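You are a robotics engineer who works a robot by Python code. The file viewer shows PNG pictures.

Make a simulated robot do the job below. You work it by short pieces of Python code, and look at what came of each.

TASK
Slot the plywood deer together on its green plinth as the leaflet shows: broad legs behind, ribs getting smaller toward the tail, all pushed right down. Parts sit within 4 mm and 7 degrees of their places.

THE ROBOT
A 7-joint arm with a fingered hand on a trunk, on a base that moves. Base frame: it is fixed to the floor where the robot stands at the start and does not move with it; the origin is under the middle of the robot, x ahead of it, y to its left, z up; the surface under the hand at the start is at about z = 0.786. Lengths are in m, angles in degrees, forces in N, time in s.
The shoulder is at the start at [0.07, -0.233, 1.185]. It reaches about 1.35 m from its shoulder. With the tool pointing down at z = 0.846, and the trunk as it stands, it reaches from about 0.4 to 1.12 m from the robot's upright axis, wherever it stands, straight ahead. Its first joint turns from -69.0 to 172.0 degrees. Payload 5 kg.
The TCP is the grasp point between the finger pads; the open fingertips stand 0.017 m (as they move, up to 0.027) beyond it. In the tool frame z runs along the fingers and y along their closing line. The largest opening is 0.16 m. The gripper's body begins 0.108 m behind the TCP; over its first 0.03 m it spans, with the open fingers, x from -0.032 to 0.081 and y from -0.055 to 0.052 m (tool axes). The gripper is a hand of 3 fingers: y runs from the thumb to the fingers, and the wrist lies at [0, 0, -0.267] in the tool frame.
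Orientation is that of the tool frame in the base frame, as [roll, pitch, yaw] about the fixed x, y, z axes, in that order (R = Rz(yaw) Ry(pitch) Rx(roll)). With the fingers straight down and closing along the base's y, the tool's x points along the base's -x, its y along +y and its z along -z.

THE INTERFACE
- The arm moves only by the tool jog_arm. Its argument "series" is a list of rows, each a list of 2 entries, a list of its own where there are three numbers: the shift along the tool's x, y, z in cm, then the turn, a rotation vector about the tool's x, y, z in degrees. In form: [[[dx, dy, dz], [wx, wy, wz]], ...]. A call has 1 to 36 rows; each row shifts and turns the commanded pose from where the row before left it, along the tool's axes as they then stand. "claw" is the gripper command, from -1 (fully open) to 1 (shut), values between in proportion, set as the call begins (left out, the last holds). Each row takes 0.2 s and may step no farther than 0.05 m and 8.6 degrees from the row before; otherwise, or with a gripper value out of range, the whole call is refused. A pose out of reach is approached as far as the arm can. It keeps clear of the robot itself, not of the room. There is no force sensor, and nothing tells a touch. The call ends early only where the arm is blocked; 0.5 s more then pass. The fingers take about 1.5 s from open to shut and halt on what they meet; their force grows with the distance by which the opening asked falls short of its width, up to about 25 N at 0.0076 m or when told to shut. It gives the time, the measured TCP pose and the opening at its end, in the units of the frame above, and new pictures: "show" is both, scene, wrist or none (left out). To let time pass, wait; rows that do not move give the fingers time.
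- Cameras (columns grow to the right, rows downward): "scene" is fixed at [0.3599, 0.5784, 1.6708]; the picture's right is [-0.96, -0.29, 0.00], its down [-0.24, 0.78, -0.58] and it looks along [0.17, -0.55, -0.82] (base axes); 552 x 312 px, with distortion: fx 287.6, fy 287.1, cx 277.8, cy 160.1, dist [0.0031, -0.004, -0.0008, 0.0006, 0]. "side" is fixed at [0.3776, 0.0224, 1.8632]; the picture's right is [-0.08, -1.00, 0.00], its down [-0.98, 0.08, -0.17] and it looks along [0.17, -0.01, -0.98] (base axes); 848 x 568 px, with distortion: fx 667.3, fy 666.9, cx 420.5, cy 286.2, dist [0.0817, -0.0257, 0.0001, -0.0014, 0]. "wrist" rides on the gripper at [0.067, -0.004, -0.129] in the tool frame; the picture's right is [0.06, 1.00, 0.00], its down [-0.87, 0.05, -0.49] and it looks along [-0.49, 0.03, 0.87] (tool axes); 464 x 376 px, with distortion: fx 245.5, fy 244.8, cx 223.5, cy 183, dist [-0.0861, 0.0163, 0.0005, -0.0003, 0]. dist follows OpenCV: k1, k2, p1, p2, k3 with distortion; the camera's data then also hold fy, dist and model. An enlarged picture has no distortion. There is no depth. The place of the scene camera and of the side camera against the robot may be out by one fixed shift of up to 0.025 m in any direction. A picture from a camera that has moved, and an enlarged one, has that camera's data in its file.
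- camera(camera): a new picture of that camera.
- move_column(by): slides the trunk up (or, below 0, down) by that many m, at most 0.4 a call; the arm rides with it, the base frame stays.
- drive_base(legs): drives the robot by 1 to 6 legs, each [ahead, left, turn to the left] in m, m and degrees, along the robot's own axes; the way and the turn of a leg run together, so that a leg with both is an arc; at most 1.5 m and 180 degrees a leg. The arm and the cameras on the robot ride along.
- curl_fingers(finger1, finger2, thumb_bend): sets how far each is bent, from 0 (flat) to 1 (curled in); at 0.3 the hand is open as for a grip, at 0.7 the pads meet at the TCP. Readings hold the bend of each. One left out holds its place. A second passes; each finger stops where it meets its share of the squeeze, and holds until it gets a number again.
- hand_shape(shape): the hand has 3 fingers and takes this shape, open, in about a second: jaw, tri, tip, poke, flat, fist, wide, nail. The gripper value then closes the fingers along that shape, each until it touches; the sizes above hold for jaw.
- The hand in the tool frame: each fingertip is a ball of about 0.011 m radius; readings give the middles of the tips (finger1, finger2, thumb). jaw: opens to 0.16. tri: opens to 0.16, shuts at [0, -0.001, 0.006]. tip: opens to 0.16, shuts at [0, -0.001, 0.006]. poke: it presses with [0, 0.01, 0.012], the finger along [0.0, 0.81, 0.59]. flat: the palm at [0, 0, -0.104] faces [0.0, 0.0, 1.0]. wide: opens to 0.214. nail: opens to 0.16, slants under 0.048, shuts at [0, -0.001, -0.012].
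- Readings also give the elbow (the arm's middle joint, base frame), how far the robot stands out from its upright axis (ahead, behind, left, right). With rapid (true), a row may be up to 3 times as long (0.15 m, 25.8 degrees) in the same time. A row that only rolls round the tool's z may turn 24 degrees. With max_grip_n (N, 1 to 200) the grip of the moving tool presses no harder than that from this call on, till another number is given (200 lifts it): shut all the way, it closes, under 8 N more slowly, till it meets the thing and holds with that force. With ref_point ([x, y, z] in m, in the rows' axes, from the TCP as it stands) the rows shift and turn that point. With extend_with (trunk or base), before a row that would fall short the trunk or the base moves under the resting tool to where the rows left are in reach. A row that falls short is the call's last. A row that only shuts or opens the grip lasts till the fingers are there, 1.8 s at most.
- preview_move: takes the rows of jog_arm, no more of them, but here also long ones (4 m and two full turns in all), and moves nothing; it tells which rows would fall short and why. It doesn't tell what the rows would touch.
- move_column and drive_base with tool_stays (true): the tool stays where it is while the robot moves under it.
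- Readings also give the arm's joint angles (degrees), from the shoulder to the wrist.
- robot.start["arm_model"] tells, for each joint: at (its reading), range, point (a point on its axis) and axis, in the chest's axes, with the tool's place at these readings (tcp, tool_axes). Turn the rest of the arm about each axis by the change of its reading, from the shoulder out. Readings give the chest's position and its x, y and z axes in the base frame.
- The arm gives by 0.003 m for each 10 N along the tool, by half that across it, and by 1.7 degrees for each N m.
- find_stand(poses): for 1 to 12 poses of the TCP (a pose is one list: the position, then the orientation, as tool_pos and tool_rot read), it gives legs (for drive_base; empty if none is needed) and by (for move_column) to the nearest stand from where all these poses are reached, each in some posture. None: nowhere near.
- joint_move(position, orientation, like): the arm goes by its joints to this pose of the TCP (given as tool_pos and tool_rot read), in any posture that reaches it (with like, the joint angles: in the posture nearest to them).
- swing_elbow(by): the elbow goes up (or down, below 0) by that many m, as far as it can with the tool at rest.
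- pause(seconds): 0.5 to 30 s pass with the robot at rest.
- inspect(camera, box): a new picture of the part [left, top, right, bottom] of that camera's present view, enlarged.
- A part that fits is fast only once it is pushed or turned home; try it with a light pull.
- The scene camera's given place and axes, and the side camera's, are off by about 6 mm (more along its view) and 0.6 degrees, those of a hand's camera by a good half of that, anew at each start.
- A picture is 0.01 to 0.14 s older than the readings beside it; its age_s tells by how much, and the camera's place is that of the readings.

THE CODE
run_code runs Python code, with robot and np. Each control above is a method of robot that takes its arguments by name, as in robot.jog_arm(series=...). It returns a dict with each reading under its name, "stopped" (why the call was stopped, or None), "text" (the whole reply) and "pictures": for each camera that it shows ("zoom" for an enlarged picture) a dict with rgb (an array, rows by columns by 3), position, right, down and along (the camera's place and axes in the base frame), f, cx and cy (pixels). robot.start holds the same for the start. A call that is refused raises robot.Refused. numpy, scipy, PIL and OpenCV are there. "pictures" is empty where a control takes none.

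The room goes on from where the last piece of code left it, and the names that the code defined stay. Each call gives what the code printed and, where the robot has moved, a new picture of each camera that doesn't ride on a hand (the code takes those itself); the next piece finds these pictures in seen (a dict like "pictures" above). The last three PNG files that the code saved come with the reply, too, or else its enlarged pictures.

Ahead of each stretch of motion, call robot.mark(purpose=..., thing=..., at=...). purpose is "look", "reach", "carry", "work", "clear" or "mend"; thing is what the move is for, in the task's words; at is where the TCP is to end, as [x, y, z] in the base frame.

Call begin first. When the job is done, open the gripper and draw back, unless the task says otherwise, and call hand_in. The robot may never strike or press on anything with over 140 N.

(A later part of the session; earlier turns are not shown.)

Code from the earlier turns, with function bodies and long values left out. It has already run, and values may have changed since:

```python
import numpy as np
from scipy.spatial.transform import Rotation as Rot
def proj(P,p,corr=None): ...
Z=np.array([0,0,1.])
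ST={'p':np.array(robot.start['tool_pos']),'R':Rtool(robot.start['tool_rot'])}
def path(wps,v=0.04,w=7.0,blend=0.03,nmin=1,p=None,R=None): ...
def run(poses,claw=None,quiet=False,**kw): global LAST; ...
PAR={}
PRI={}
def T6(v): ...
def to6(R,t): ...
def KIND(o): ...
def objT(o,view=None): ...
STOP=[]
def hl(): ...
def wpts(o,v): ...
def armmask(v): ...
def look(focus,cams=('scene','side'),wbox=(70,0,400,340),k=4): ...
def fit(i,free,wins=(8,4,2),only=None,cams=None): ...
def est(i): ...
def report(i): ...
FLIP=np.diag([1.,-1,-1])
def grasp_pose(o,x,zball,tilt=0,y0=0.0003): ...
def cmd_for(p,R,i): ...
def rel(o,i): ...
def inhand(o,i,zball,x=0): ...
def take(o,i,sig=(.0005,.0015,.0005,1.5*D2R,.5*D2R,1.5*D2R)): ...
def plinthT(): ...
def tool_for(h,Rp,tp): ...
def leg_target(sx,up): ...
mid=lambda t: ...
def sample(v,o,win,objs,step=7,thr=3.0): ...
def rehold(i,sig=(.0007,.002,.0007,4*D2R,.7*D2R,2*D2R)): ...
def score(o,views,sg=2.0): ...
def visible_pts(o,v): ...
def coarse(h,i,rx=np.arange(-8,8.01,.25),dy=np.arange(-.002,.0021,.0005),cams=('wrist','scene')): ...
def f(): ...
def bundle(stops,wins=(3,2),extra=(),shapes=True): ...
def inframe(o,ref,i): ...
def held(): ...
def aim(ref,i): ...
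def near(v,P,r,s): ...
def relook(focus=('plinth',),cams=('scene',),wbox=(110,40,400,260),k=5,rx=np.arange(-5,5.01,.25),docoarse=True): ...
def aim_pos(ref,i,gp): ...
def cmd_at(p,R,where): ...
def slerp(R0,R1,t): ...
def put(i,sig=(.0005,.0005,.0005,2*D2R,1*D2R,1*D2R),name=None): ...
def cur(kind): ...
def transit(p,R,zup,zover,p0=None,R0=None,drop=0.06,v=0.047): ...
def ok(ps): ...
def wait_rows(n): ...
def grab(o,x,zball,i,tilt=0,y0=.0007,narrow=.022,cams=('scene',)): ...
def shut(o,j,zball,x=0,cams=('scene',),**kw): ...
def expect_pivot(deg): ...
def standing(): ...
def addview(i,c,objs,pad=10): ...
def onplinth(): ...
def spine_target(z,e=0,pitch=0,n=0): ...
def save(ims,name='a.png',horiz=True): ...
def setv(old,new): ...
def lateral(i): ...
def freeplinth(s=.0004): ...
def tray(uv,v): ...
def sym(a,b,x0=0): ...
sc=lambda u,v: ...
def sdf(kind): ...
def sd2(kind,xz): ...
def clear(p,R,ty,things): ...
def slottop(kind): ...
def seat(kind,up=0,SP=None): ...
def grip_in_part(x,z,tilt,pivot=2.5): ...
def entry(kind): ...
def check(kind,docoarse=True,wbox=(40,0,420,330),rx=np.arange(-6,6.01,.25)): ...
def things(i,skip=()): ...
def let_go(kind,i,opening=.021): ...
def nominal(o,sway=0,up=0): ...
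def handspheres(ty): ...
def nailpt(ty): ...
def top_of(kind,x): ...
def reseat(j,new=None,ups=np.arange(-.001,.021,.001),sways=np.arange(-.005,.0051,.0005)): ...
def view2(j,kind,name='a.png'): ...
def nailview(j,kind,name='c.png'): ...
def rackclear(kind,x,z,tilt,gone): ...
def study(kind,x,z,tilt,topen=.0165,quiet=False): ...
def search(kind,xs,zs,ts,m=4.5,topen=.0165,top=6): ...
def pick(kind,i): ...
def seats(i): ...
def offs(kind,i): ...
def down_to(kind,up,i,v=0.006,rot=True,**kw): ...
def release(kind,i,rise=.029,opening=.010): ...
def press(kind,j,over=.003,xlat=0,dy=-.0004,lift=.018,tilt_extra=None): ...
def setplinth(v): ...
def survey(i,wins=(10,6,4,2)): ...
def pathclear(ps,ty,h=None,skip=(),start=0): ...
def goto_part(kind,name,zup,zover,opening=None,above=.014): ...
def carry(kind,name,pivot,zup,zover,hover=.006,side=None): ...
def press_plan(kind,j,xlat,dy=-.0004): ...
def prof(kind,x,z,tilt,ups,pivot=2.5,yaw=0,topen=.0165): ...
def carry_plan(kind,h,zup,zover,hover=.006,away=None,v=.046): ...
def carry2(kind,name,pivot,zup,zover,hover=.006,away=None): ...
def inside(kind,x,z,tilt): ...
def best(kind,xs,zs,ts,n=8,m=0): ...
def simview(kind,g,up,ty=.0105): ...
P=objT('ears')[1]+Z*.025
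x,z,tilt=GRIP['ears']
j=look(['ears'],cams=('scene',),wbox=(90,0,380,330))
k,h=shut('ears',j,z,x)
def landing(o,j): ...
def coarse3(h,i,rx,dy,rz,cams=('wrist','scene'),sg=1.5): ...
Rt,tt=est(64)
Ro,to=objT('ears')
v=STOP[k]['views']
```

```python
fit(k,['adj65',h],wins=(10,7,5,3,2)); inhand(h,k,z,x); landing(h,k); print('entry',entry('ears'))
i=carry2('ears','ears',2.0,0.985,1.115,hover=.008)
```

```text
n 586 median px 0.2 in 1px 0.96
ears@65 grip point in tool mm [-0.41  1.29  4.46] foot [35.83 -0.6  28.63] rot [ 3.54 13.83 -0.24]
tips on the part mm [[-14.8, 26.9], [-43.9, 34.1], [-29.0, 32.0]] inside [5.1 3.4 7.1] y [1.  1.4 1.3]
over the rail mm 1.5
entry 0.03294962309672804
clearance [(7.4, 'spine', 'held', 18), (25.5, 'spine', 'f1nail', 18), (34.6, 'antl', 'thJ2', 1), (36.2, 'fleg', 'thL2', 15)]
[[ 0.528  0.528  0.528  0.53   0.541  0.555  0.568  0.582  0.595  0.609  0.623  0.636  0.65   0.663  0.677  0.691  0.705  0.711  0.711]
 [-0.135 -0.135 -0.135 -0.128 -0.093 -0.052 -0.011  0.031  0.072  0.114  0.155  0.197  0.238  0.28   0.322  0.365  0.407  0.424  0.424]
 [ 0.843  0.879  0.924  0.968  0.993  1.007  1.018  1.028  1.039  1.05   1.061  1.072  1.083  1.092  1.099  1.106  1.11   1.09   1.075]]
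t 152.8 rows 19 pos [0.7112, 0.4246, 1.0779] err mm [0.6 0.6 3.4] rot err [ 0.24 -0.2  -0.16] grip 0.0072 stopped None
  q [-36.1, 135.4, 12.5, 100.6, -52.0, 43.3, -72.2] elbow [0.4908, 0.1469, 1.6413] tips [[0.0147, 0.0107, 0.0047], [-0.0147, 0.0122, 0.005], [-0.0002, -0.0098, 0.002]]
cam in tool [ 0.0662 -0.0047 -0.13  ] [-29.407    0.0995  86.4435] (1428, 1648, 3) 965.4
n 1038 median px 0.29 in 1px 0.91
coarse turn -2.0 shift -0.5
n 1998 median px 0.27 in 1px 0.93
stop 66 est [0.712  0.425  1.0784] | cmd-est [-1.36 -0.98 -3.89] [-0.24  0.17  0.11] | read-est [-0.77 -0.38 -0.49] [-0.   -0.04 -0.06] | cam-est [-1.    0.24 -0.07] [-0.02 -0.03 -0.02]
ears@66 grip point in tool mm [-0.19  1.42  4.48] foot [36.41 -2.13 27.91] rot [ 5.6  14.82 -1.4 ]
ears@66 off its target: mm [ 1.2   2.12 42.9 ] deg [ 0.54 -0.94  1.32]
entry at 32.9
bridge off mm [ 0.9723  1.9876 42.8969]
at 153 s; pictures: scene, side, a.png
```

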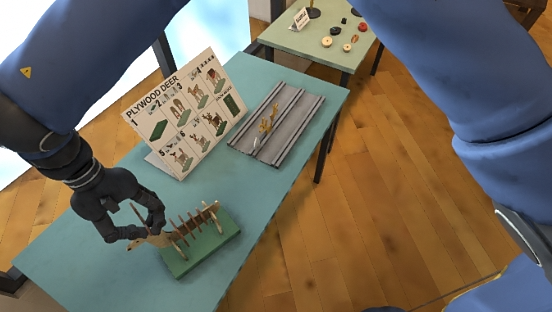

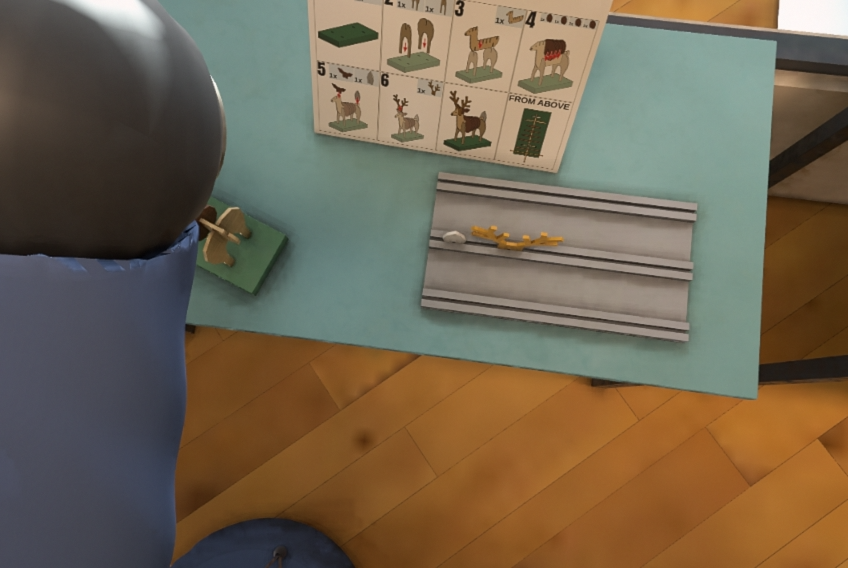

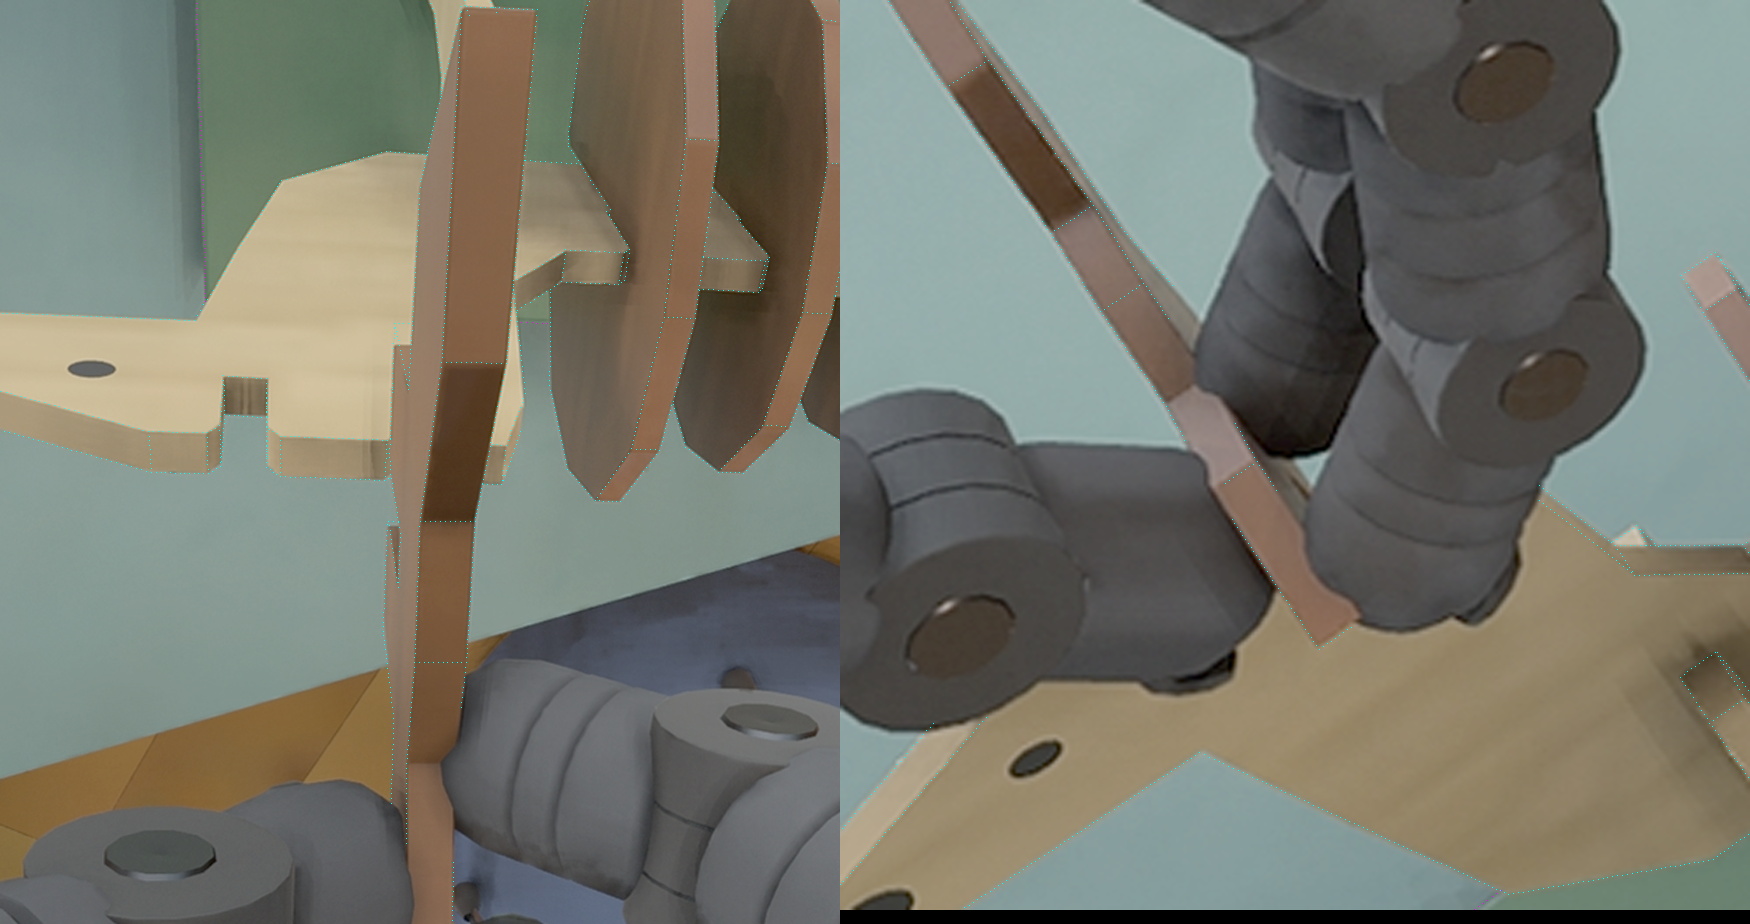

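```python
i=down_to('ears',.032,i,v=.006,rot=True)
```

```text
t 154.5 rows 3 pos [0.7101, 0.4245, 1.0674] err mm [0.6 1.2 3.3] rot err [ 0.07 -0.24 -0.27] grip 0.0071 stopped None
  q [-37.4, 134.5, 13.4, 100.3, -52.5, 43.2, -71.2] elbow [0.4945, 0.1416, 1.6308] tips [[0.0147, 0.0107, 0.0047], [-0.0147, 0.012, 0.0051], [-0.0002, -0.0098, 0.002]]
cam in tool [ 0.0667 -0.0041 -0.1304] [-29.4989  -0.0707  86.3002] (1428, 1648, 3) 965.4
n 1088 median px 0.3 in 1px 0.9
coarse turn -0.75 shift -0.5
n 2047 median px 0.28 in 1px 0.93
stop 67 est [0.7096 0.4241 1.0681] | cmd-est [-0.11 -0.75 -4.03] [-0.23  0.24  0.11] | read-est [ 0.48  0.41 -0.69] [-0.16  0.   -0.16] | cam-est [0.42 0.53 0.12] [ 0.04  0.   -0.04]
ears@67 grip point in tool mm [-0.23  1.54  4.41] foot [36.73 -3.19 27.06] rot [ 6.62 15.89 -2.63]
ears@67 off its target: mm [-0.35  0.27 32.8 ] deg [ 1.19 -1.09  1.12]
entry at 32.9
bridge off mm [-0.6074 -0.0184 32.7947]
[(18.8, 'spine', 'f1nail'), (37.6, 'fleg', 'f1L2'), (38.1, 'r1', 'f1L2')]
at 155 s; pictures: scene, side, a.png
```

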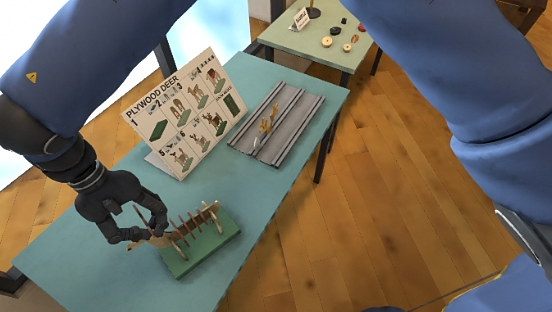

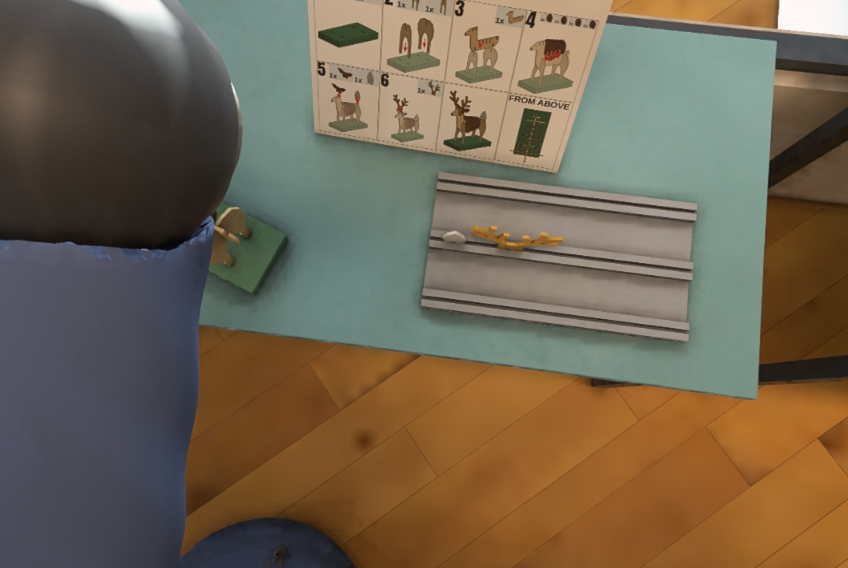

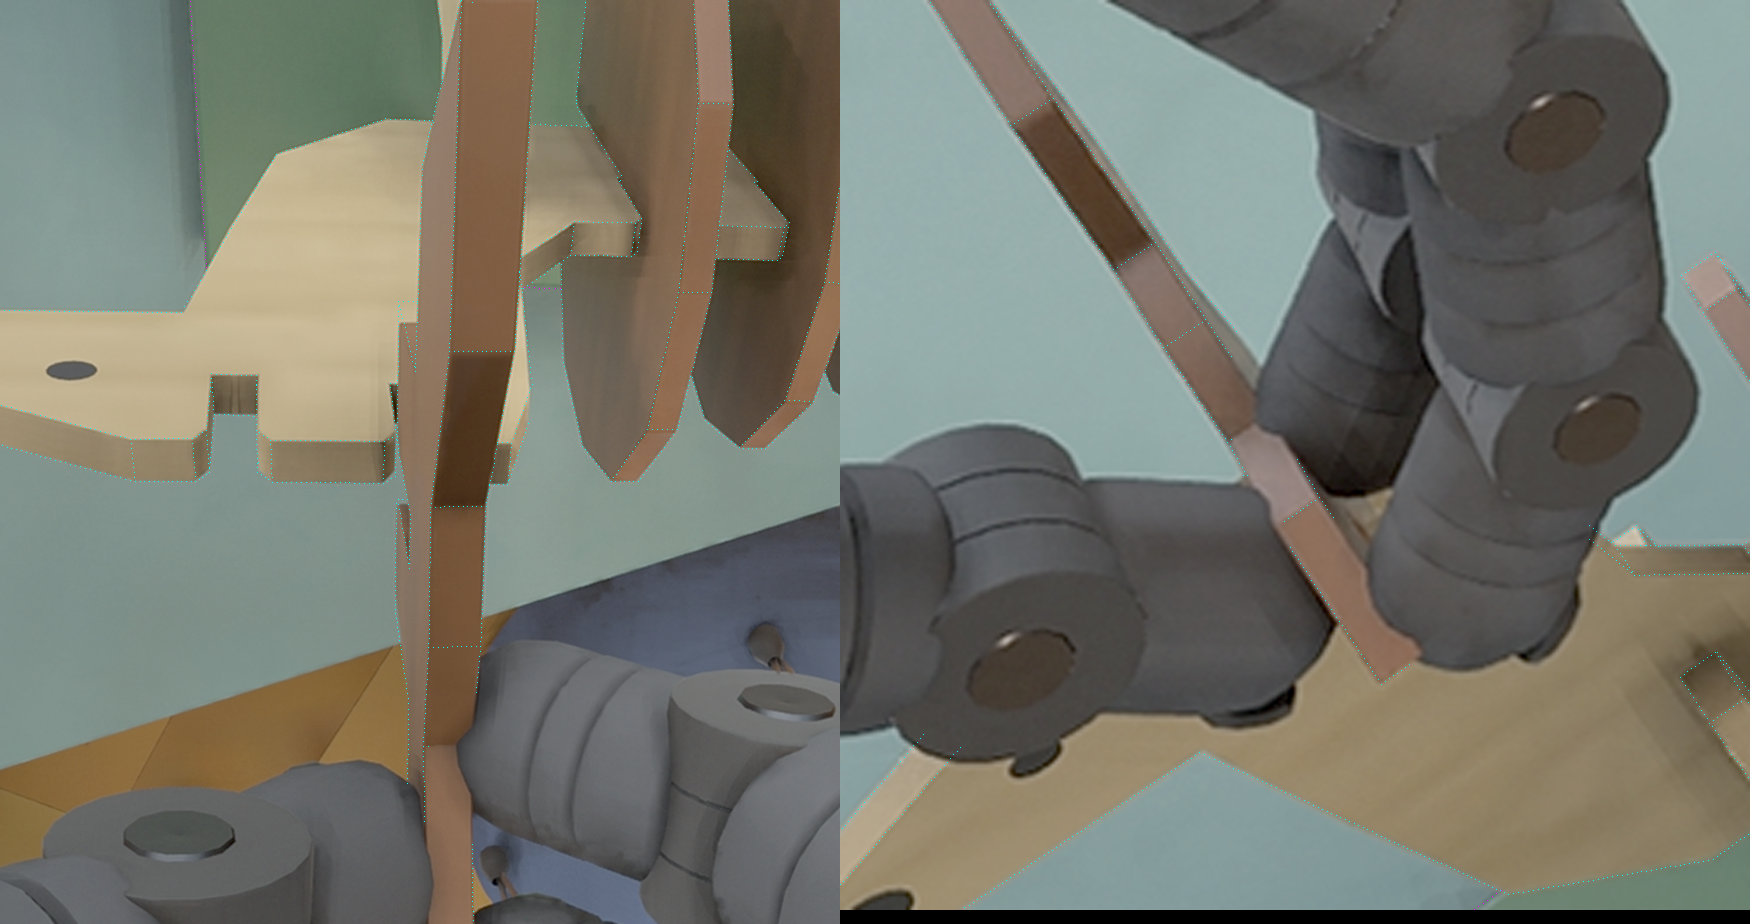

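```python
A=STOP[66]['views'][0]['rgb']; B=STOP[67]['views'][0]['rgb']; print(A.shape)
c=proj(est(67)[1],STOP[67]['views'][0]); print(c)
x0,x1=int(c[0]-220),int(c[0]+220); y0,y1=max(0,int(c[1]-800)),int(c[1]+250)
a_=A[y0:y1,x0:x1]; b_=B[y0:y1,x0:x1]; d_=np.clip(np.abs(a_.astype(int)-b_)*4,0,255).astype(np.uint8)
g=lambda im:(255*(im/255.)**.6).astype(np.uint8)
save([g(a_),g(b_),d_])
for n in (65,66,67): landing('ears@%d'%n,n)
```

```text
(1428, 1648, 3)
[785.3577 760.5052]
tips on the part mm [[-14.8, 26.9], [-43.9, 34.1], [-29.0, 32.0]] inside [5.1 3.4 7.1] y [1.  1.4 1.3]
over the rail mm 1.5
tips on the part mm [[-15.1, 26.7], [-44.1, 34.4], [-29.2, 32.0]] inside [5.4 3.4 7.1] y [0.7 1.8 1.4]
over the rail mm 1.7
tips on the part mm [[-15.2, 26.4], [-44.0, 34.5], [-29.2, 31.9]] inside [5.7 3.6 7.2] y [0.4 2.3 1.5]
over the rail mm 1.6
at 155 s; pictures: a.png
```

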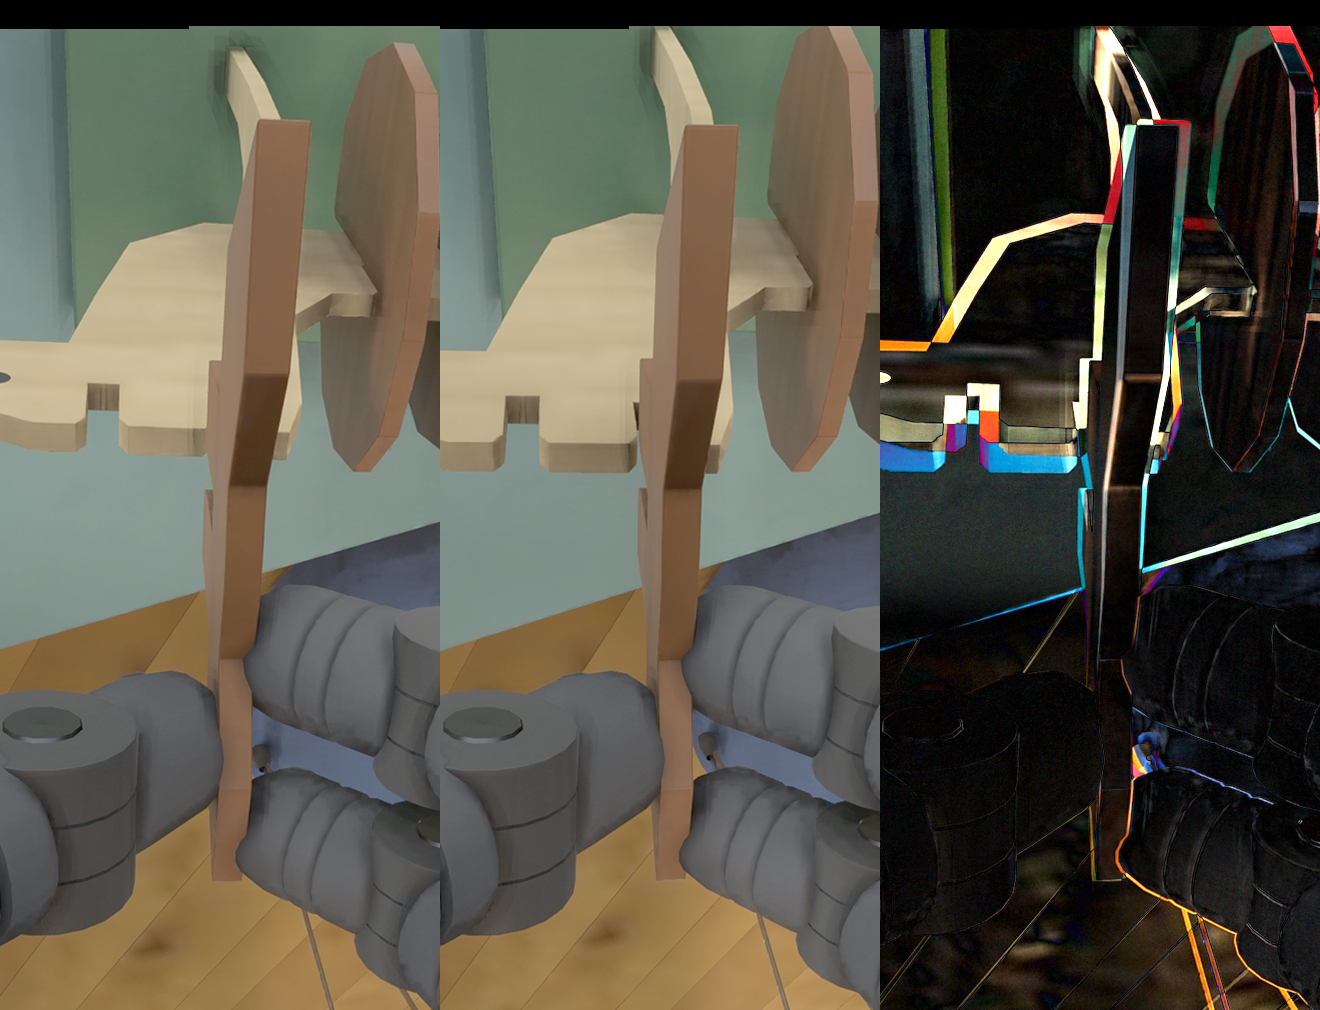

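```python
def predict(h1,h0,f):
    R1,t1=T6(PAR[h1]); R0,t0=T6(PAR[h0]); dR=Rot.from_matrix(R1@R0.T).as_rotvec(); return Rot.from_rotvec(dR*f).as_matrix()@R1,t1+(t1-t0)*f
def aim_pred(kind,up,i,Rh,th):
    Rp,tp=seat(kind,up); Rt=Rp@Rh.T; return cmd_for(tp-Rt@th,Rt,i)
Rh,th_=predict('ears@67','ears@66',.55)
first=aim_pred('ears',.0285,i,*predict('ears@67','ears@66',.25)); last=aim_pred('ears',.0135,i,Rh,th_)
mid=aim_pred('ears',.020,i,*predict('ears@67','ears@66',.42)); mid2=aim_pred('ears',.0155,i,*predict('ears@67','ears@66',.52))
print([((a-ST['p'])*1000).round(1) for a,_ in (first,mid,mid2,last)])
run([first,mid,mid2,last]); i=check('ears',rx=np.arange(-3,3.01,.25)); print('bridge off mm',offs('ears',i)*1000); landing(held(),i)
Re,te=est(i); print(clear(te,Re,.0105,things(i))[:3])
```

```text
[array([ 1.5,  0.3, -3.8]), array([  1.5,   0.3, -12.3]), array([  1.5,   0.3, -16.9]), array([  1.5,   0.3, -18.9])]
t 155.6 rows 4 pos [0.7108, 0.4238, 1.0482] err mm [-0.2  0.1  3. ] rot err [ 0.17 -0.23 -0.01] grip 0.0071 stopped None
  q [-40.2, 134.7, 13.8, 98.4, -52.0, 44.8, -70.4] elbow [0.5088, 0.1545, 1.6186] tips [[0.0147, 0.0107, 0.0047], [-0.0147, 0.012, 0.0051], [-0.0002, -0.0098, 0.002]]
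cam in tool [ 0.067  -0.0043 -0.1304] [-29.368   -0.1205  86.3875] (1428, 1648, 3) 965.4
n 1174 median px 0.34 in 1px 0.88
coarse turn 0.0 shift 0.0
n 2089 median px 0.29 in 1px 0.91
stop 68 est [0.7116 0.4244 1.0494] | cmd-est [-0.55 -0.77 -4.23] [-0.28  0.34 -0.  ] | read-est [-0.78 -0.64 -1.23] [-0.1   0.11 -0.02] | cam-est [-0.12 -0.52 -0.78] [ 0.05 -0.03  0.01]
ears@68 grip point in tool mm [-0.26  1.55  4.38] foot [36.69 -3.19 27.04] rot [ 6.63 15.88 -2.65]
ears@68 off its target: mm [ 0.05 -0.24 13.44] deg [-0.53  0.52 -0.49]
entry at 32.9
bridge off mm [ 0.176  -0.1128 13.4418]
tips on the part mm [[-15.1, 26.3], [-44.0, 34.5], [-29.1, 31.8]] inside [5.7 3.6 7.3] y [0.4 2.3 1.5]
over the rail mm 1.6
[(6.9, 'spine', 'f1L0tip'), (37.5, 'fleg', 'f2L2'), (38.2, 'r1', 'f1L2')]
at 156 s; pictures: scene, side, a.png
```

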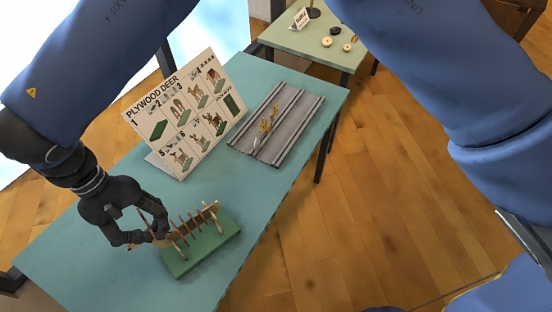

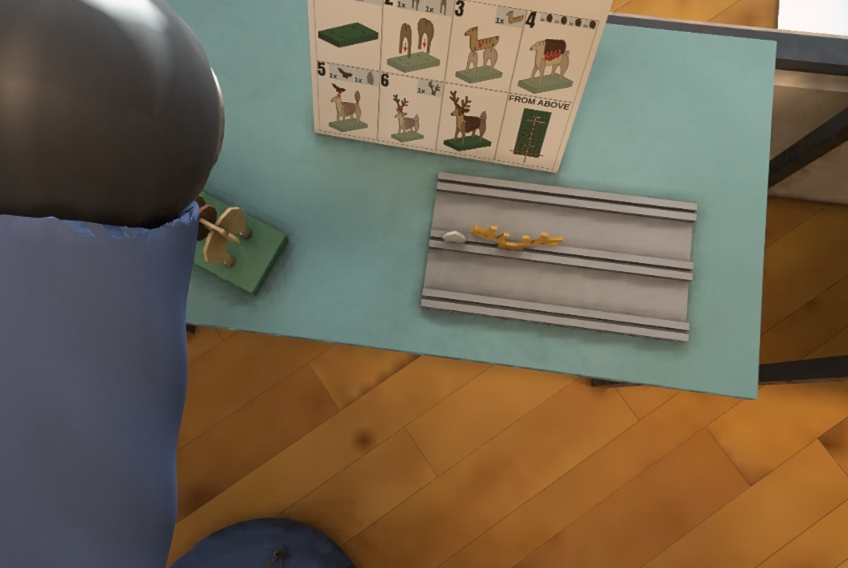

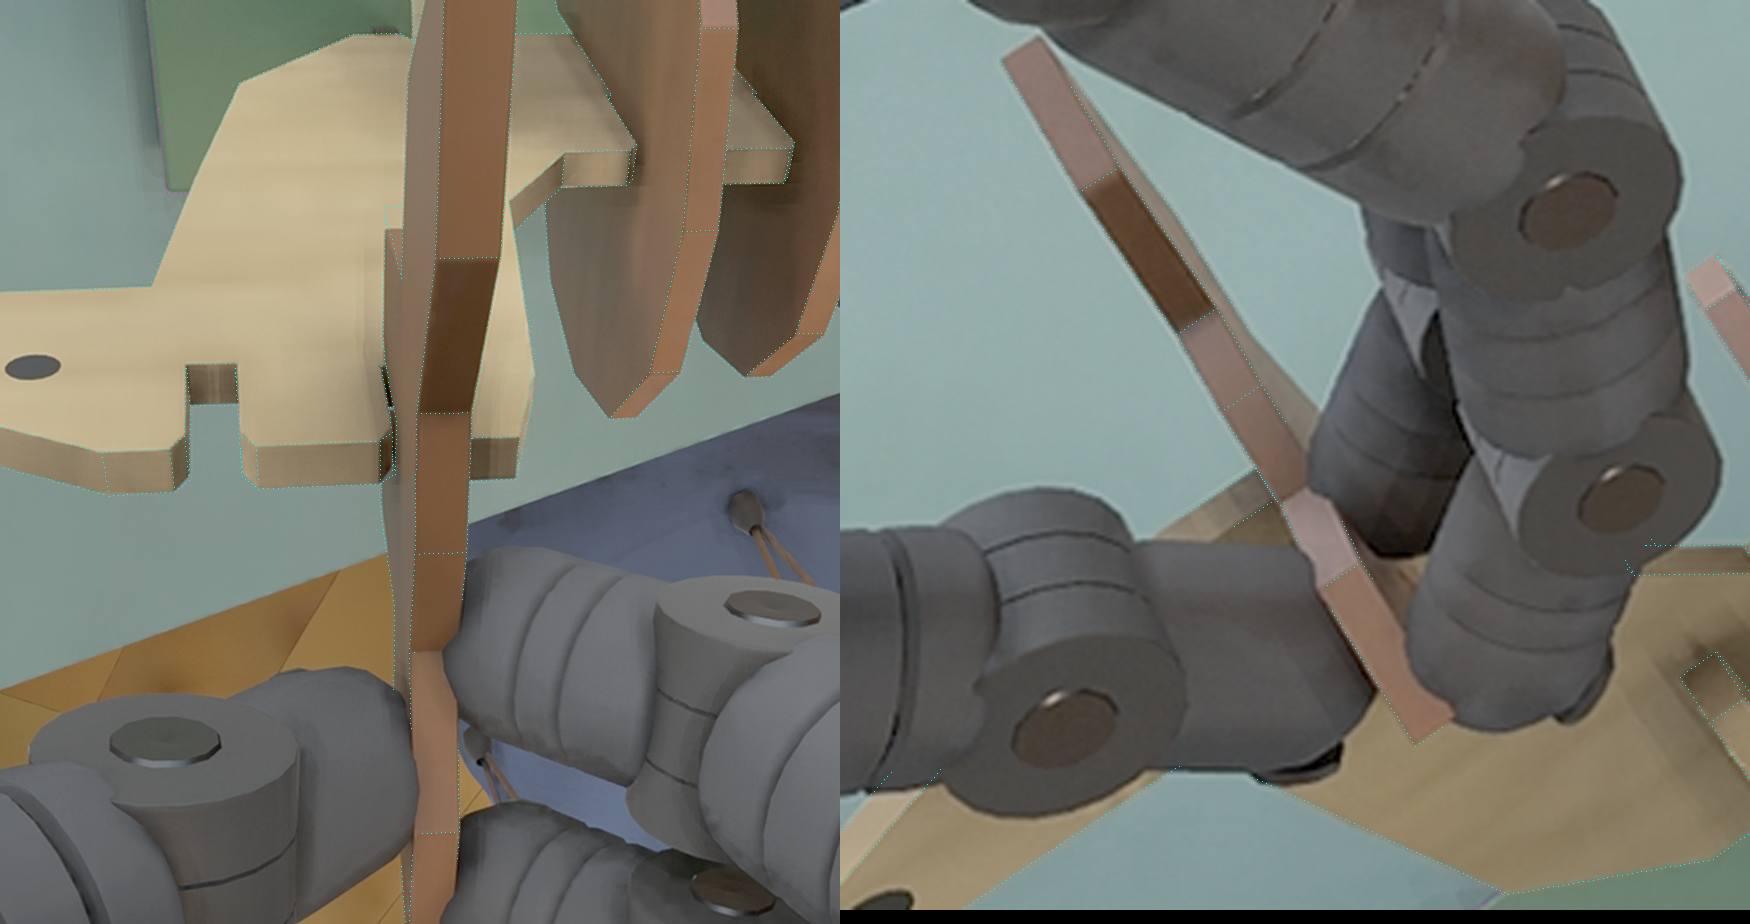

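```python
now=offs('ears',i)[2]; th=things(i)
for u in (.008,.004,.002,0): print(u,clear(te+Z*(u-now),Re,.0107,th)[:1],clear(te+Z*(u-now),Re,.0165,th)[:1])
assert clear(te+Z*(0-now),Re,.0107,th)[0][0]>.8
robot.mark(purpose='work',thing='push the ears home',at=[float(a) for a in te-Z*now])
run(path([(ST['p']-Z*(now+.0003),None)],v=.006)); i=check('ears',rx=np.arange(-3,3.01,.25)); print('bridge off mm',offs('ears',i)*1000)
Re,te=est(i); print(clear(te,Re,.0107,things(i))[:3])
```

```text
0.008 [(3.8, 'spine', 'f1L0tip')] [(5.3, 'spine', 'f1L0tip')]
0.004 [(2.6, 'spine', 'f1L0tip')] [(4.0, 'spine', 'f1L0tip')]
0.002 [(2.3, 'spine', 'f1L0')] [(3.7, 'spine', 'f1L0tip')]
0 [(2.1, 'spine', 'f1L0')] [(3.5, 'spine', 'f1L0tip')]
t 156.7 rows 4 pos [0.7101, 0.4236, 1.036] err mm [-0.9 -0.1  4.5] rot err [ 0.25 -0.29 -0.04] grip 0.0071 stopped None
  q [-41.3, 134.4, 13.9, 98.5, -51.2, 43.9, -70.0] elbow [0.5114, 0.1528, 1.6097] tips [[0.0149, 0.0102, 0.0048], [-0.0151, 0.0128, 0.0059], [-0.0002, -0.0098, 0.002]]
cam in tool [ 0.0669 -0.0041 -0.1288] [-29.3405  -0.0183  86.3112] (1428, 1648, 3) 965.4
n 1233 median px 0.36 in 1px 0.85
coarse turn 0.0 shift 0.0
n 2120 median px 0.32 in 1px 0.9
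stop 69 est [0.7112 0.4243 1.0361] | cmd-est [-0.16 -0.66 -4.65] [-0.3   0.36 -0.01] | read-est [-1.09 -0.73 -0.11] [-0.05  0.07 -0.05] | cam-est [-1.24 -0.83 -1.11] [ 0.04 -0.04  0.08]
ears@69 grip point in tool mm [-0.23  1.58  4.37] foot [36.9  -3.37 26.69] rot [ 6.88 16.36 -2.82]
ears@69 off its target: mm [ 0.1  -0.29  0.38] deg [-0.24  0.03 -0.32]
entry at 32.9
bridge off mm [ 0.1059 -0.2359  0.3755]
[(2.4, 'spine', 'f1L0'), (37.5, 'fleg', 'f2L2'), (38.2, 'r1', 'f1L2')]
at 157 s; pictures: scene, side, a.png
```

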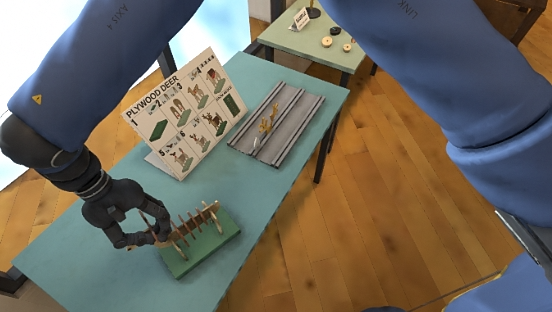

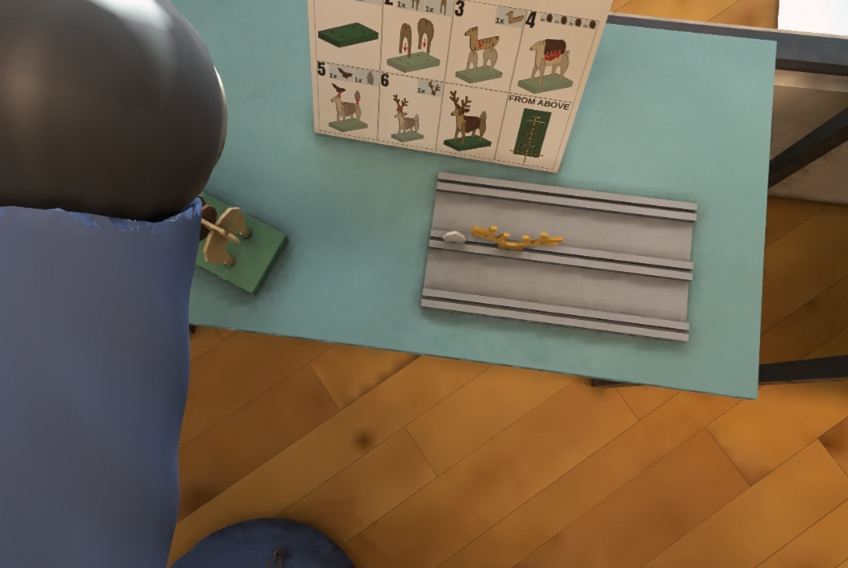

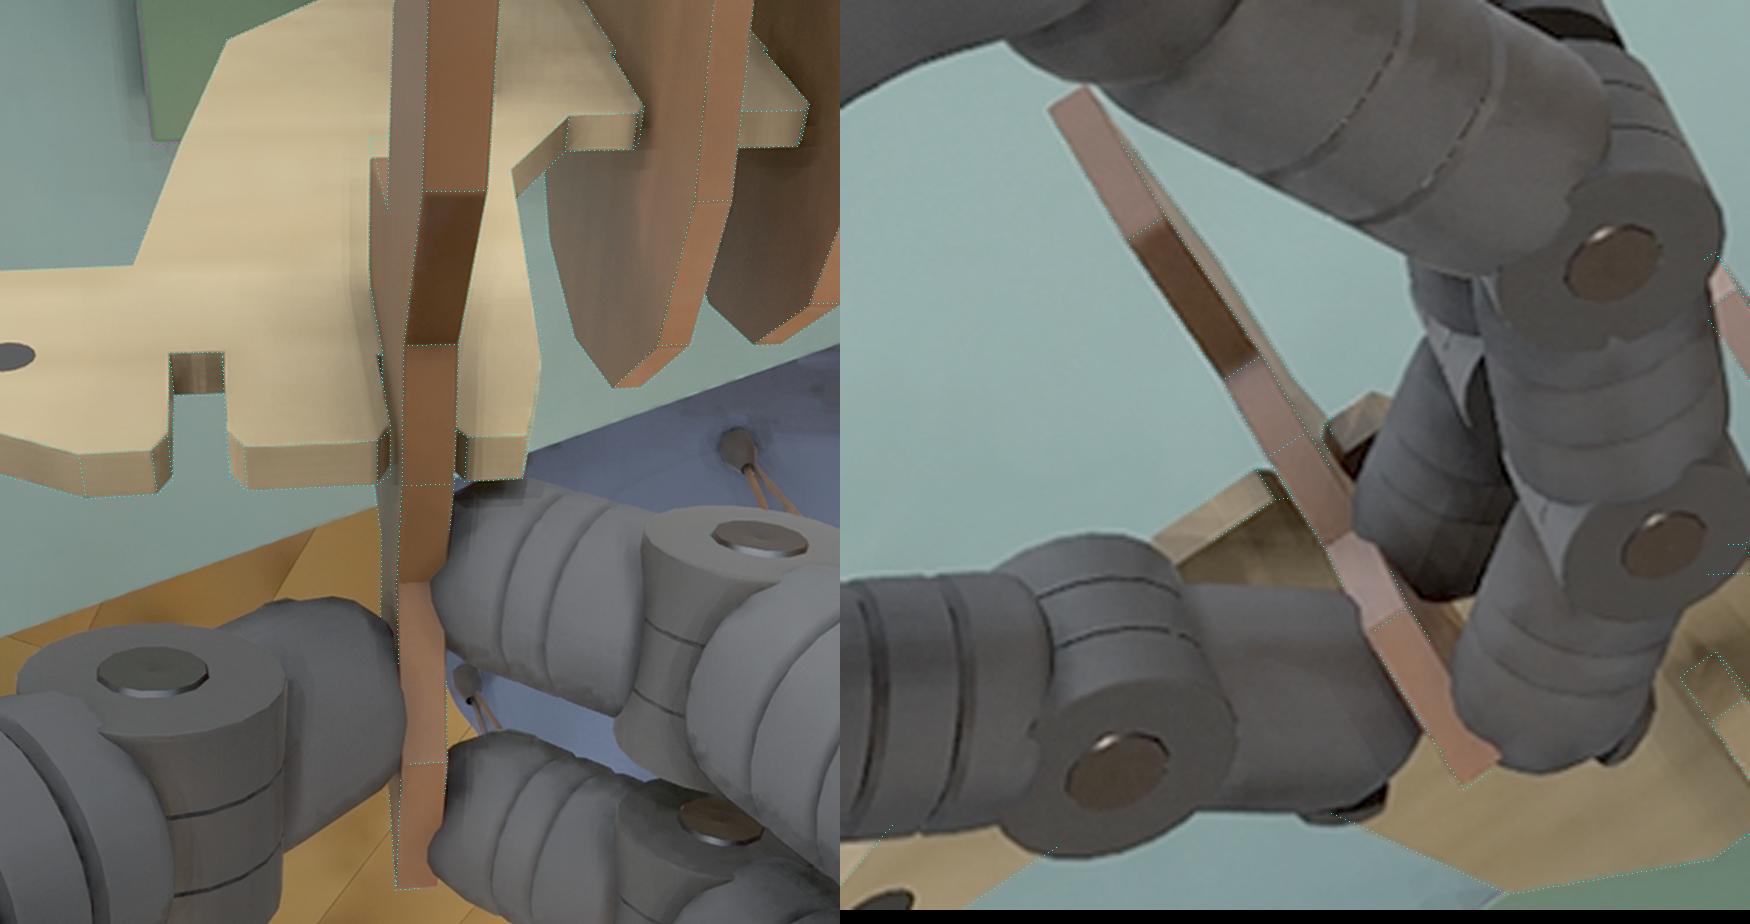

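```python
th=things(i)
for r in (0,.01,.02,.03): print(r,clear(te+Z*r,Re,.026,th)[:2])
robot.mark(purpose='clear',thing='ears',at=[float(a) for a in te+Z*.035])
j=release('ears',i,rise=.035,opening=.03)
```

```text
0 [(9.3, 'spine', 'f1L0tip'), (37.5, 'fleg', 'f2L2')]
0.01 [(12.2, 'spine', 'f1L0tip'), (37.5, 'fleg', 'f2L2')]
0.02 [(18.2, 'spine', 'f1L0tip'), (37.5, 'fleg', 'f2L2')]
0.03 [(25.0, 'spine', 'f1nail'), (37.5, 'fleg', 'f2L2')]
t 159.1 rows 6 pos [0.7114, 0.4235, 1.0691] err mm [ 0.4 -0.2  2.6] rot err [ 0.13 -0.45 -0.14] grip 0.0302 stopped None
  q [-38.3, 135.3, 13.1, 98.5, -52.8, 46.2, -70.7] elbow [0.4985, 0.1518, 1.6319] tips [[0.0151, 0.0244, 0.0055], [-0.0148, 0.0241, 0.006], [0.0, -0.0267, 0.0053]]
cam in tool [ 0.0662 -0.0043 -0.1313] [-29.6228  -0.0247  86.3274] (1428, 1648, 3) 965.4
sway mm -0.5
n 1095 median px 0.72 in 1px 0.66
n 1753 median px 0.25 in 1px 0.92
height mm 1.0 [2702, 3034, 3197, 3131, 2867, 2516, 2181, 1931, 1728, 1582, 1467, 1362, 1304, 1249, 1221, 1200, 1197, 1203, 1234, 1252, 1266, 1252]
n 2065 median px 0.24 in 1px 0.93
stop 70 est [0.7118 0.4237 1.0693] | cmd-est [-0.81  0.02 -2.85] [-0.28  0.46  0.05] | read-est [-0.43 -0.16 -0.2 ] [-0.15  0.01 -0.09] | cam-est [-0.61  0.43  1.84] [ 0.08  0.13 -0.  ]
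   fleg@p11 [ 61.72   0.12 -17.15] [ -0.06   0.02 -90.12]
   rleg@p19 [-62.23   0.07 -17.51] [  0.01   0.03 -89.95]
   r1@p59 [35.45  0.16 72.3 ] [  0.04   0.19 -89.65]
   r2@p50 [11.79  0.25 76.96] [  0.06   0.07 -90.01]
   r3@p42 [-12.3    0.55  82.53] [  0.06   0.44 -89.98]
   r4@p33 [-36.18   0.5   87.82] [  0.13   0.54 -90.01]
   ears@p69 [ 79.49   0.32 192.46] [ -0.03  -0.3  -89.54]
   spine@p26 [-0.34  0.15 87.63] [  -0.     -0.13 -179.92]
ears@p69 off its target: mm [-0.07 -0.21  0.37] deg [ 0.1  -0.31  0.39]
at 159 s; pictures: scene, side, b.png
```

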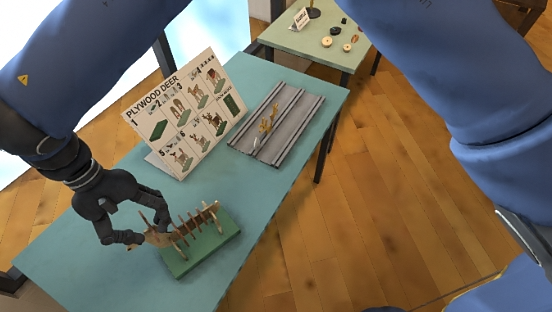

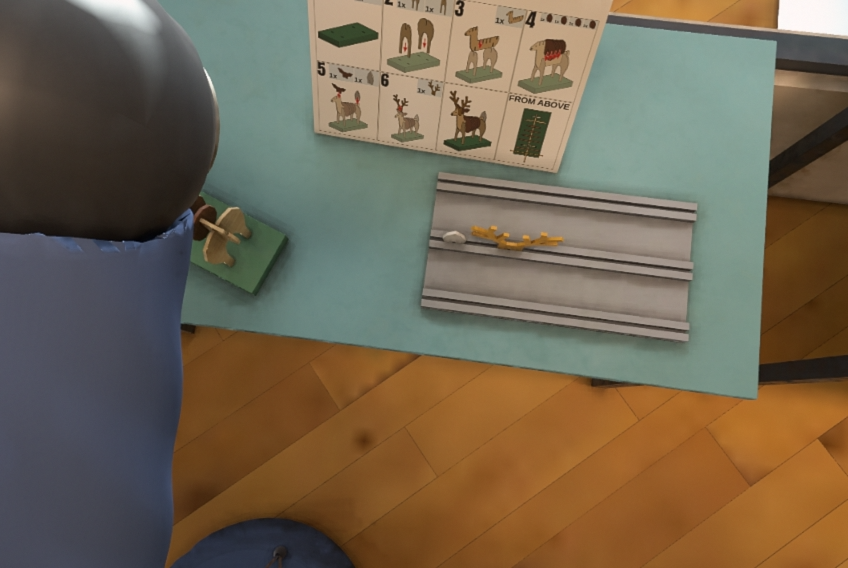

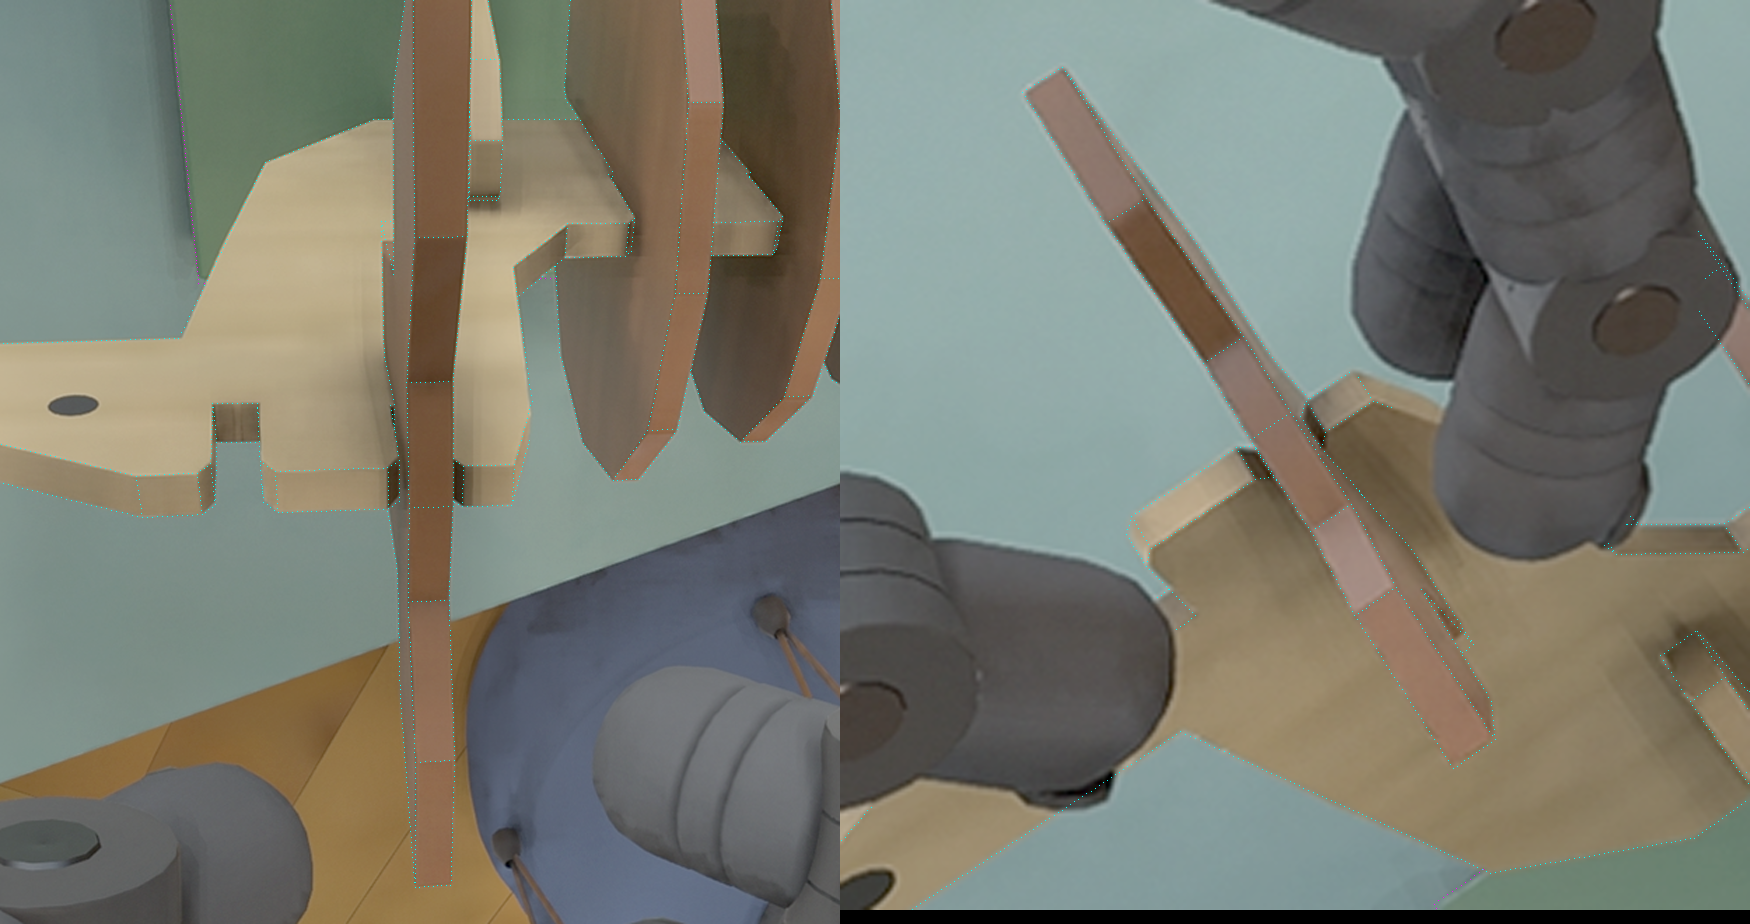

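```python
print(study('tail',0,.037,0))
for t in (-40,-30,-20,-10,0,10,20,25,30,35,40,45):
    out=[]
    for x_ in np.arange(-5,5.1,.5):
        for z_ in np.arange(32,46,1.):
            ins=inside('tail',x_/1000,z_/1000,t).min()
            if ins>1.2: out.append((ins,x_,z_))
    res=[]
    for z_ in sorted({o[2] for o in out}):
        b=max(o for o in out if o[2]==z_); r=study('tail',b[1]/1000,z_/1000,t)
        if r: res.append((int(z_),float(b[1]),'ins %.1f'%b[0],'eng %.0f'%r[0],'rack %.0f'%r[-1][0]))
    print(t,[r for r in res if float(r[3][4:])>=4])
```

```text
(np.float64(4.1), 'tail', [0.0, 37.0, 0.0], 'inside', [1.7, 1.7, 15.5], 'short', np.float64(12.0), (0.9, 'spine', 'thnail'), 'rack', (10.6, 'rail', ''))
-40 [(40, 3.5, 'ins 4.0', 'eng 4', 'rack -13'), (41, 3.5, 'ins 3.4', 'eng 5', 'rack -13'), (42, 4.0, 'ins 3.1', 'eng 6', 'rack -13'), (43, 4.0, 'ins 2.6', 'eng 7', 'rack -13'), (44, 4.5, 'ins 2.0', 'eng 8', 'rack -13'), (45, 4.5, 'ins 1.8', 'eng 9', 'rack -13')]
-30 [(37, 2.5, 'ins 3.5', 'eng 4', 'rack -12'), (38, 2.5, 'ins 3.2', 'eng 5', 'rack -12'), (39, 2.5, 'ins 3.0', 'eng 6', 'rack -12'), (40, 2.5, 'ins 2.7', 'eng 7', 'rack -13'), (41, 2.5, 'ins 2.4', 'eng 8', 'rack -13'), (42, 2.5, 'ins 2.1', 'eng 9', 'rack -13'), (43, 2.5, 'ins 1.7', 'eng 10', 'rack -13'), (44, 3.0, 'ins 1.4', 'eng 11', 'rack -13')]
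-20 [(37, 2.0, 'ins 2.4', 'eng 4', 'rack 4'), (38, 2.0, 'ins 2.1', 'eng 5', 'rack 5'), (39, 2.0, 'ins 1.8', 'eng 6', 'rack 5'), (40, 2.0, 'ins 1.5', 'eng 7', 'rack 6'), (41, 2.0, 'ins 1.3', 'eng 8', 'rack 7')]
-10 [(37, 1.0, 'ins 1.8', 'eng 4', 'rack 7'), (38, 1.0, 'ins 1.6', 'eng 5', 'rack 8'), (39, 1.0, 'ins 1.3', 'eng 6', 'rack 9')]
0 [(37, 0.0, 'ins 1.7', 'eng 4', 'rack 11'), (38, 0.0, 'ins 1.5', 'eng 5', 'rack 12')]
10 [(37, -1.0, 'ins 1.9', 'eng 4', 'rack 7'), (38, -1.0, 'ins 1.6', 'eng 5', 'rack 8'), (39, -1.0, 'ins 1.3', 'eng 6', 'rack 9')]
20 [(37, -2.0, 'ins 2.4', 'eng 4', 'rack 5'), (38, -2.0, 'ins 2.1', 'eng 5', 'rack 6'), (39, -2.0, 'ins 1.9', 'eng 6', 'rack 7'), (40, -2.0, 'ins 1.6', 'eng 7', 'rack 8'), (41, -2.0, 'ins 1.3', 'eng 8', 'rack 9')]
25 [(37, -2.5, 'ins 2.8', 'eng 4', 'rack 4'), (38, -2.0, 'ins 2.6', 'eng 4', 'rack 5'), (39, -2.0, 'ins 2.3', 'eng 5', 'rack 6'), (40, -2.5, 'ins 2.0', 'eng 7', 'rack 7'), (41, -2.0, 'ins 1.7', 'eng 7', 'rack 8'), (42, -2.0, 'ins 1.5', 'eng 8', 'rack 9')]
30 [(40, -2.5, 'ins 2.6', 'eng 4', 'rack 6'), (41, -2.5, 'ins 2.4', 'eng 5', 'rack 7'), (42, -2.5, 'ins 2.1', 'eng 6', 'rack 8'), (43, -2.5, 'ins 1.7', 'eng 7', 'rack 9'), (44, -3.0, 'ins 1.4', 'eng 9', 'rack 10')]
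35 [(41, -3.0, 'ins 3.1', 'eng 4', 'rack 6'), (42, -3.5, 'ins 2.5', 'eng 6', 'rack 7'), (43, -3.5, 'ins 2.2', 'eng 7', 'rack 8'), (44, -3.5, 'ins 1.7', 'eng 8', 'rack 9')]
40 [(42, -4.0, 'ins 3.1', 'eng 5', 'rack 7'), (43, -4.0, 'ins 2.6', 'eng 6', 'rack 8'), (44, -4.5, 'ins 2.0', 'eng 7', 'rack 9'), (45, -4.5, 'ins 1.8', 'eng 8', 'rack 10')]
45 [(43, -4.5, 'ins 3.1', 'eng 4', 'rack 7'), (44, -5.0, 'ins 2.8', 'eng 6', 'rack 8'), (45, -5.0, 'ins 2.3', 'eng 7', 'rack 9')]
at 159 s; pictures: none, as the robot has not moved
```

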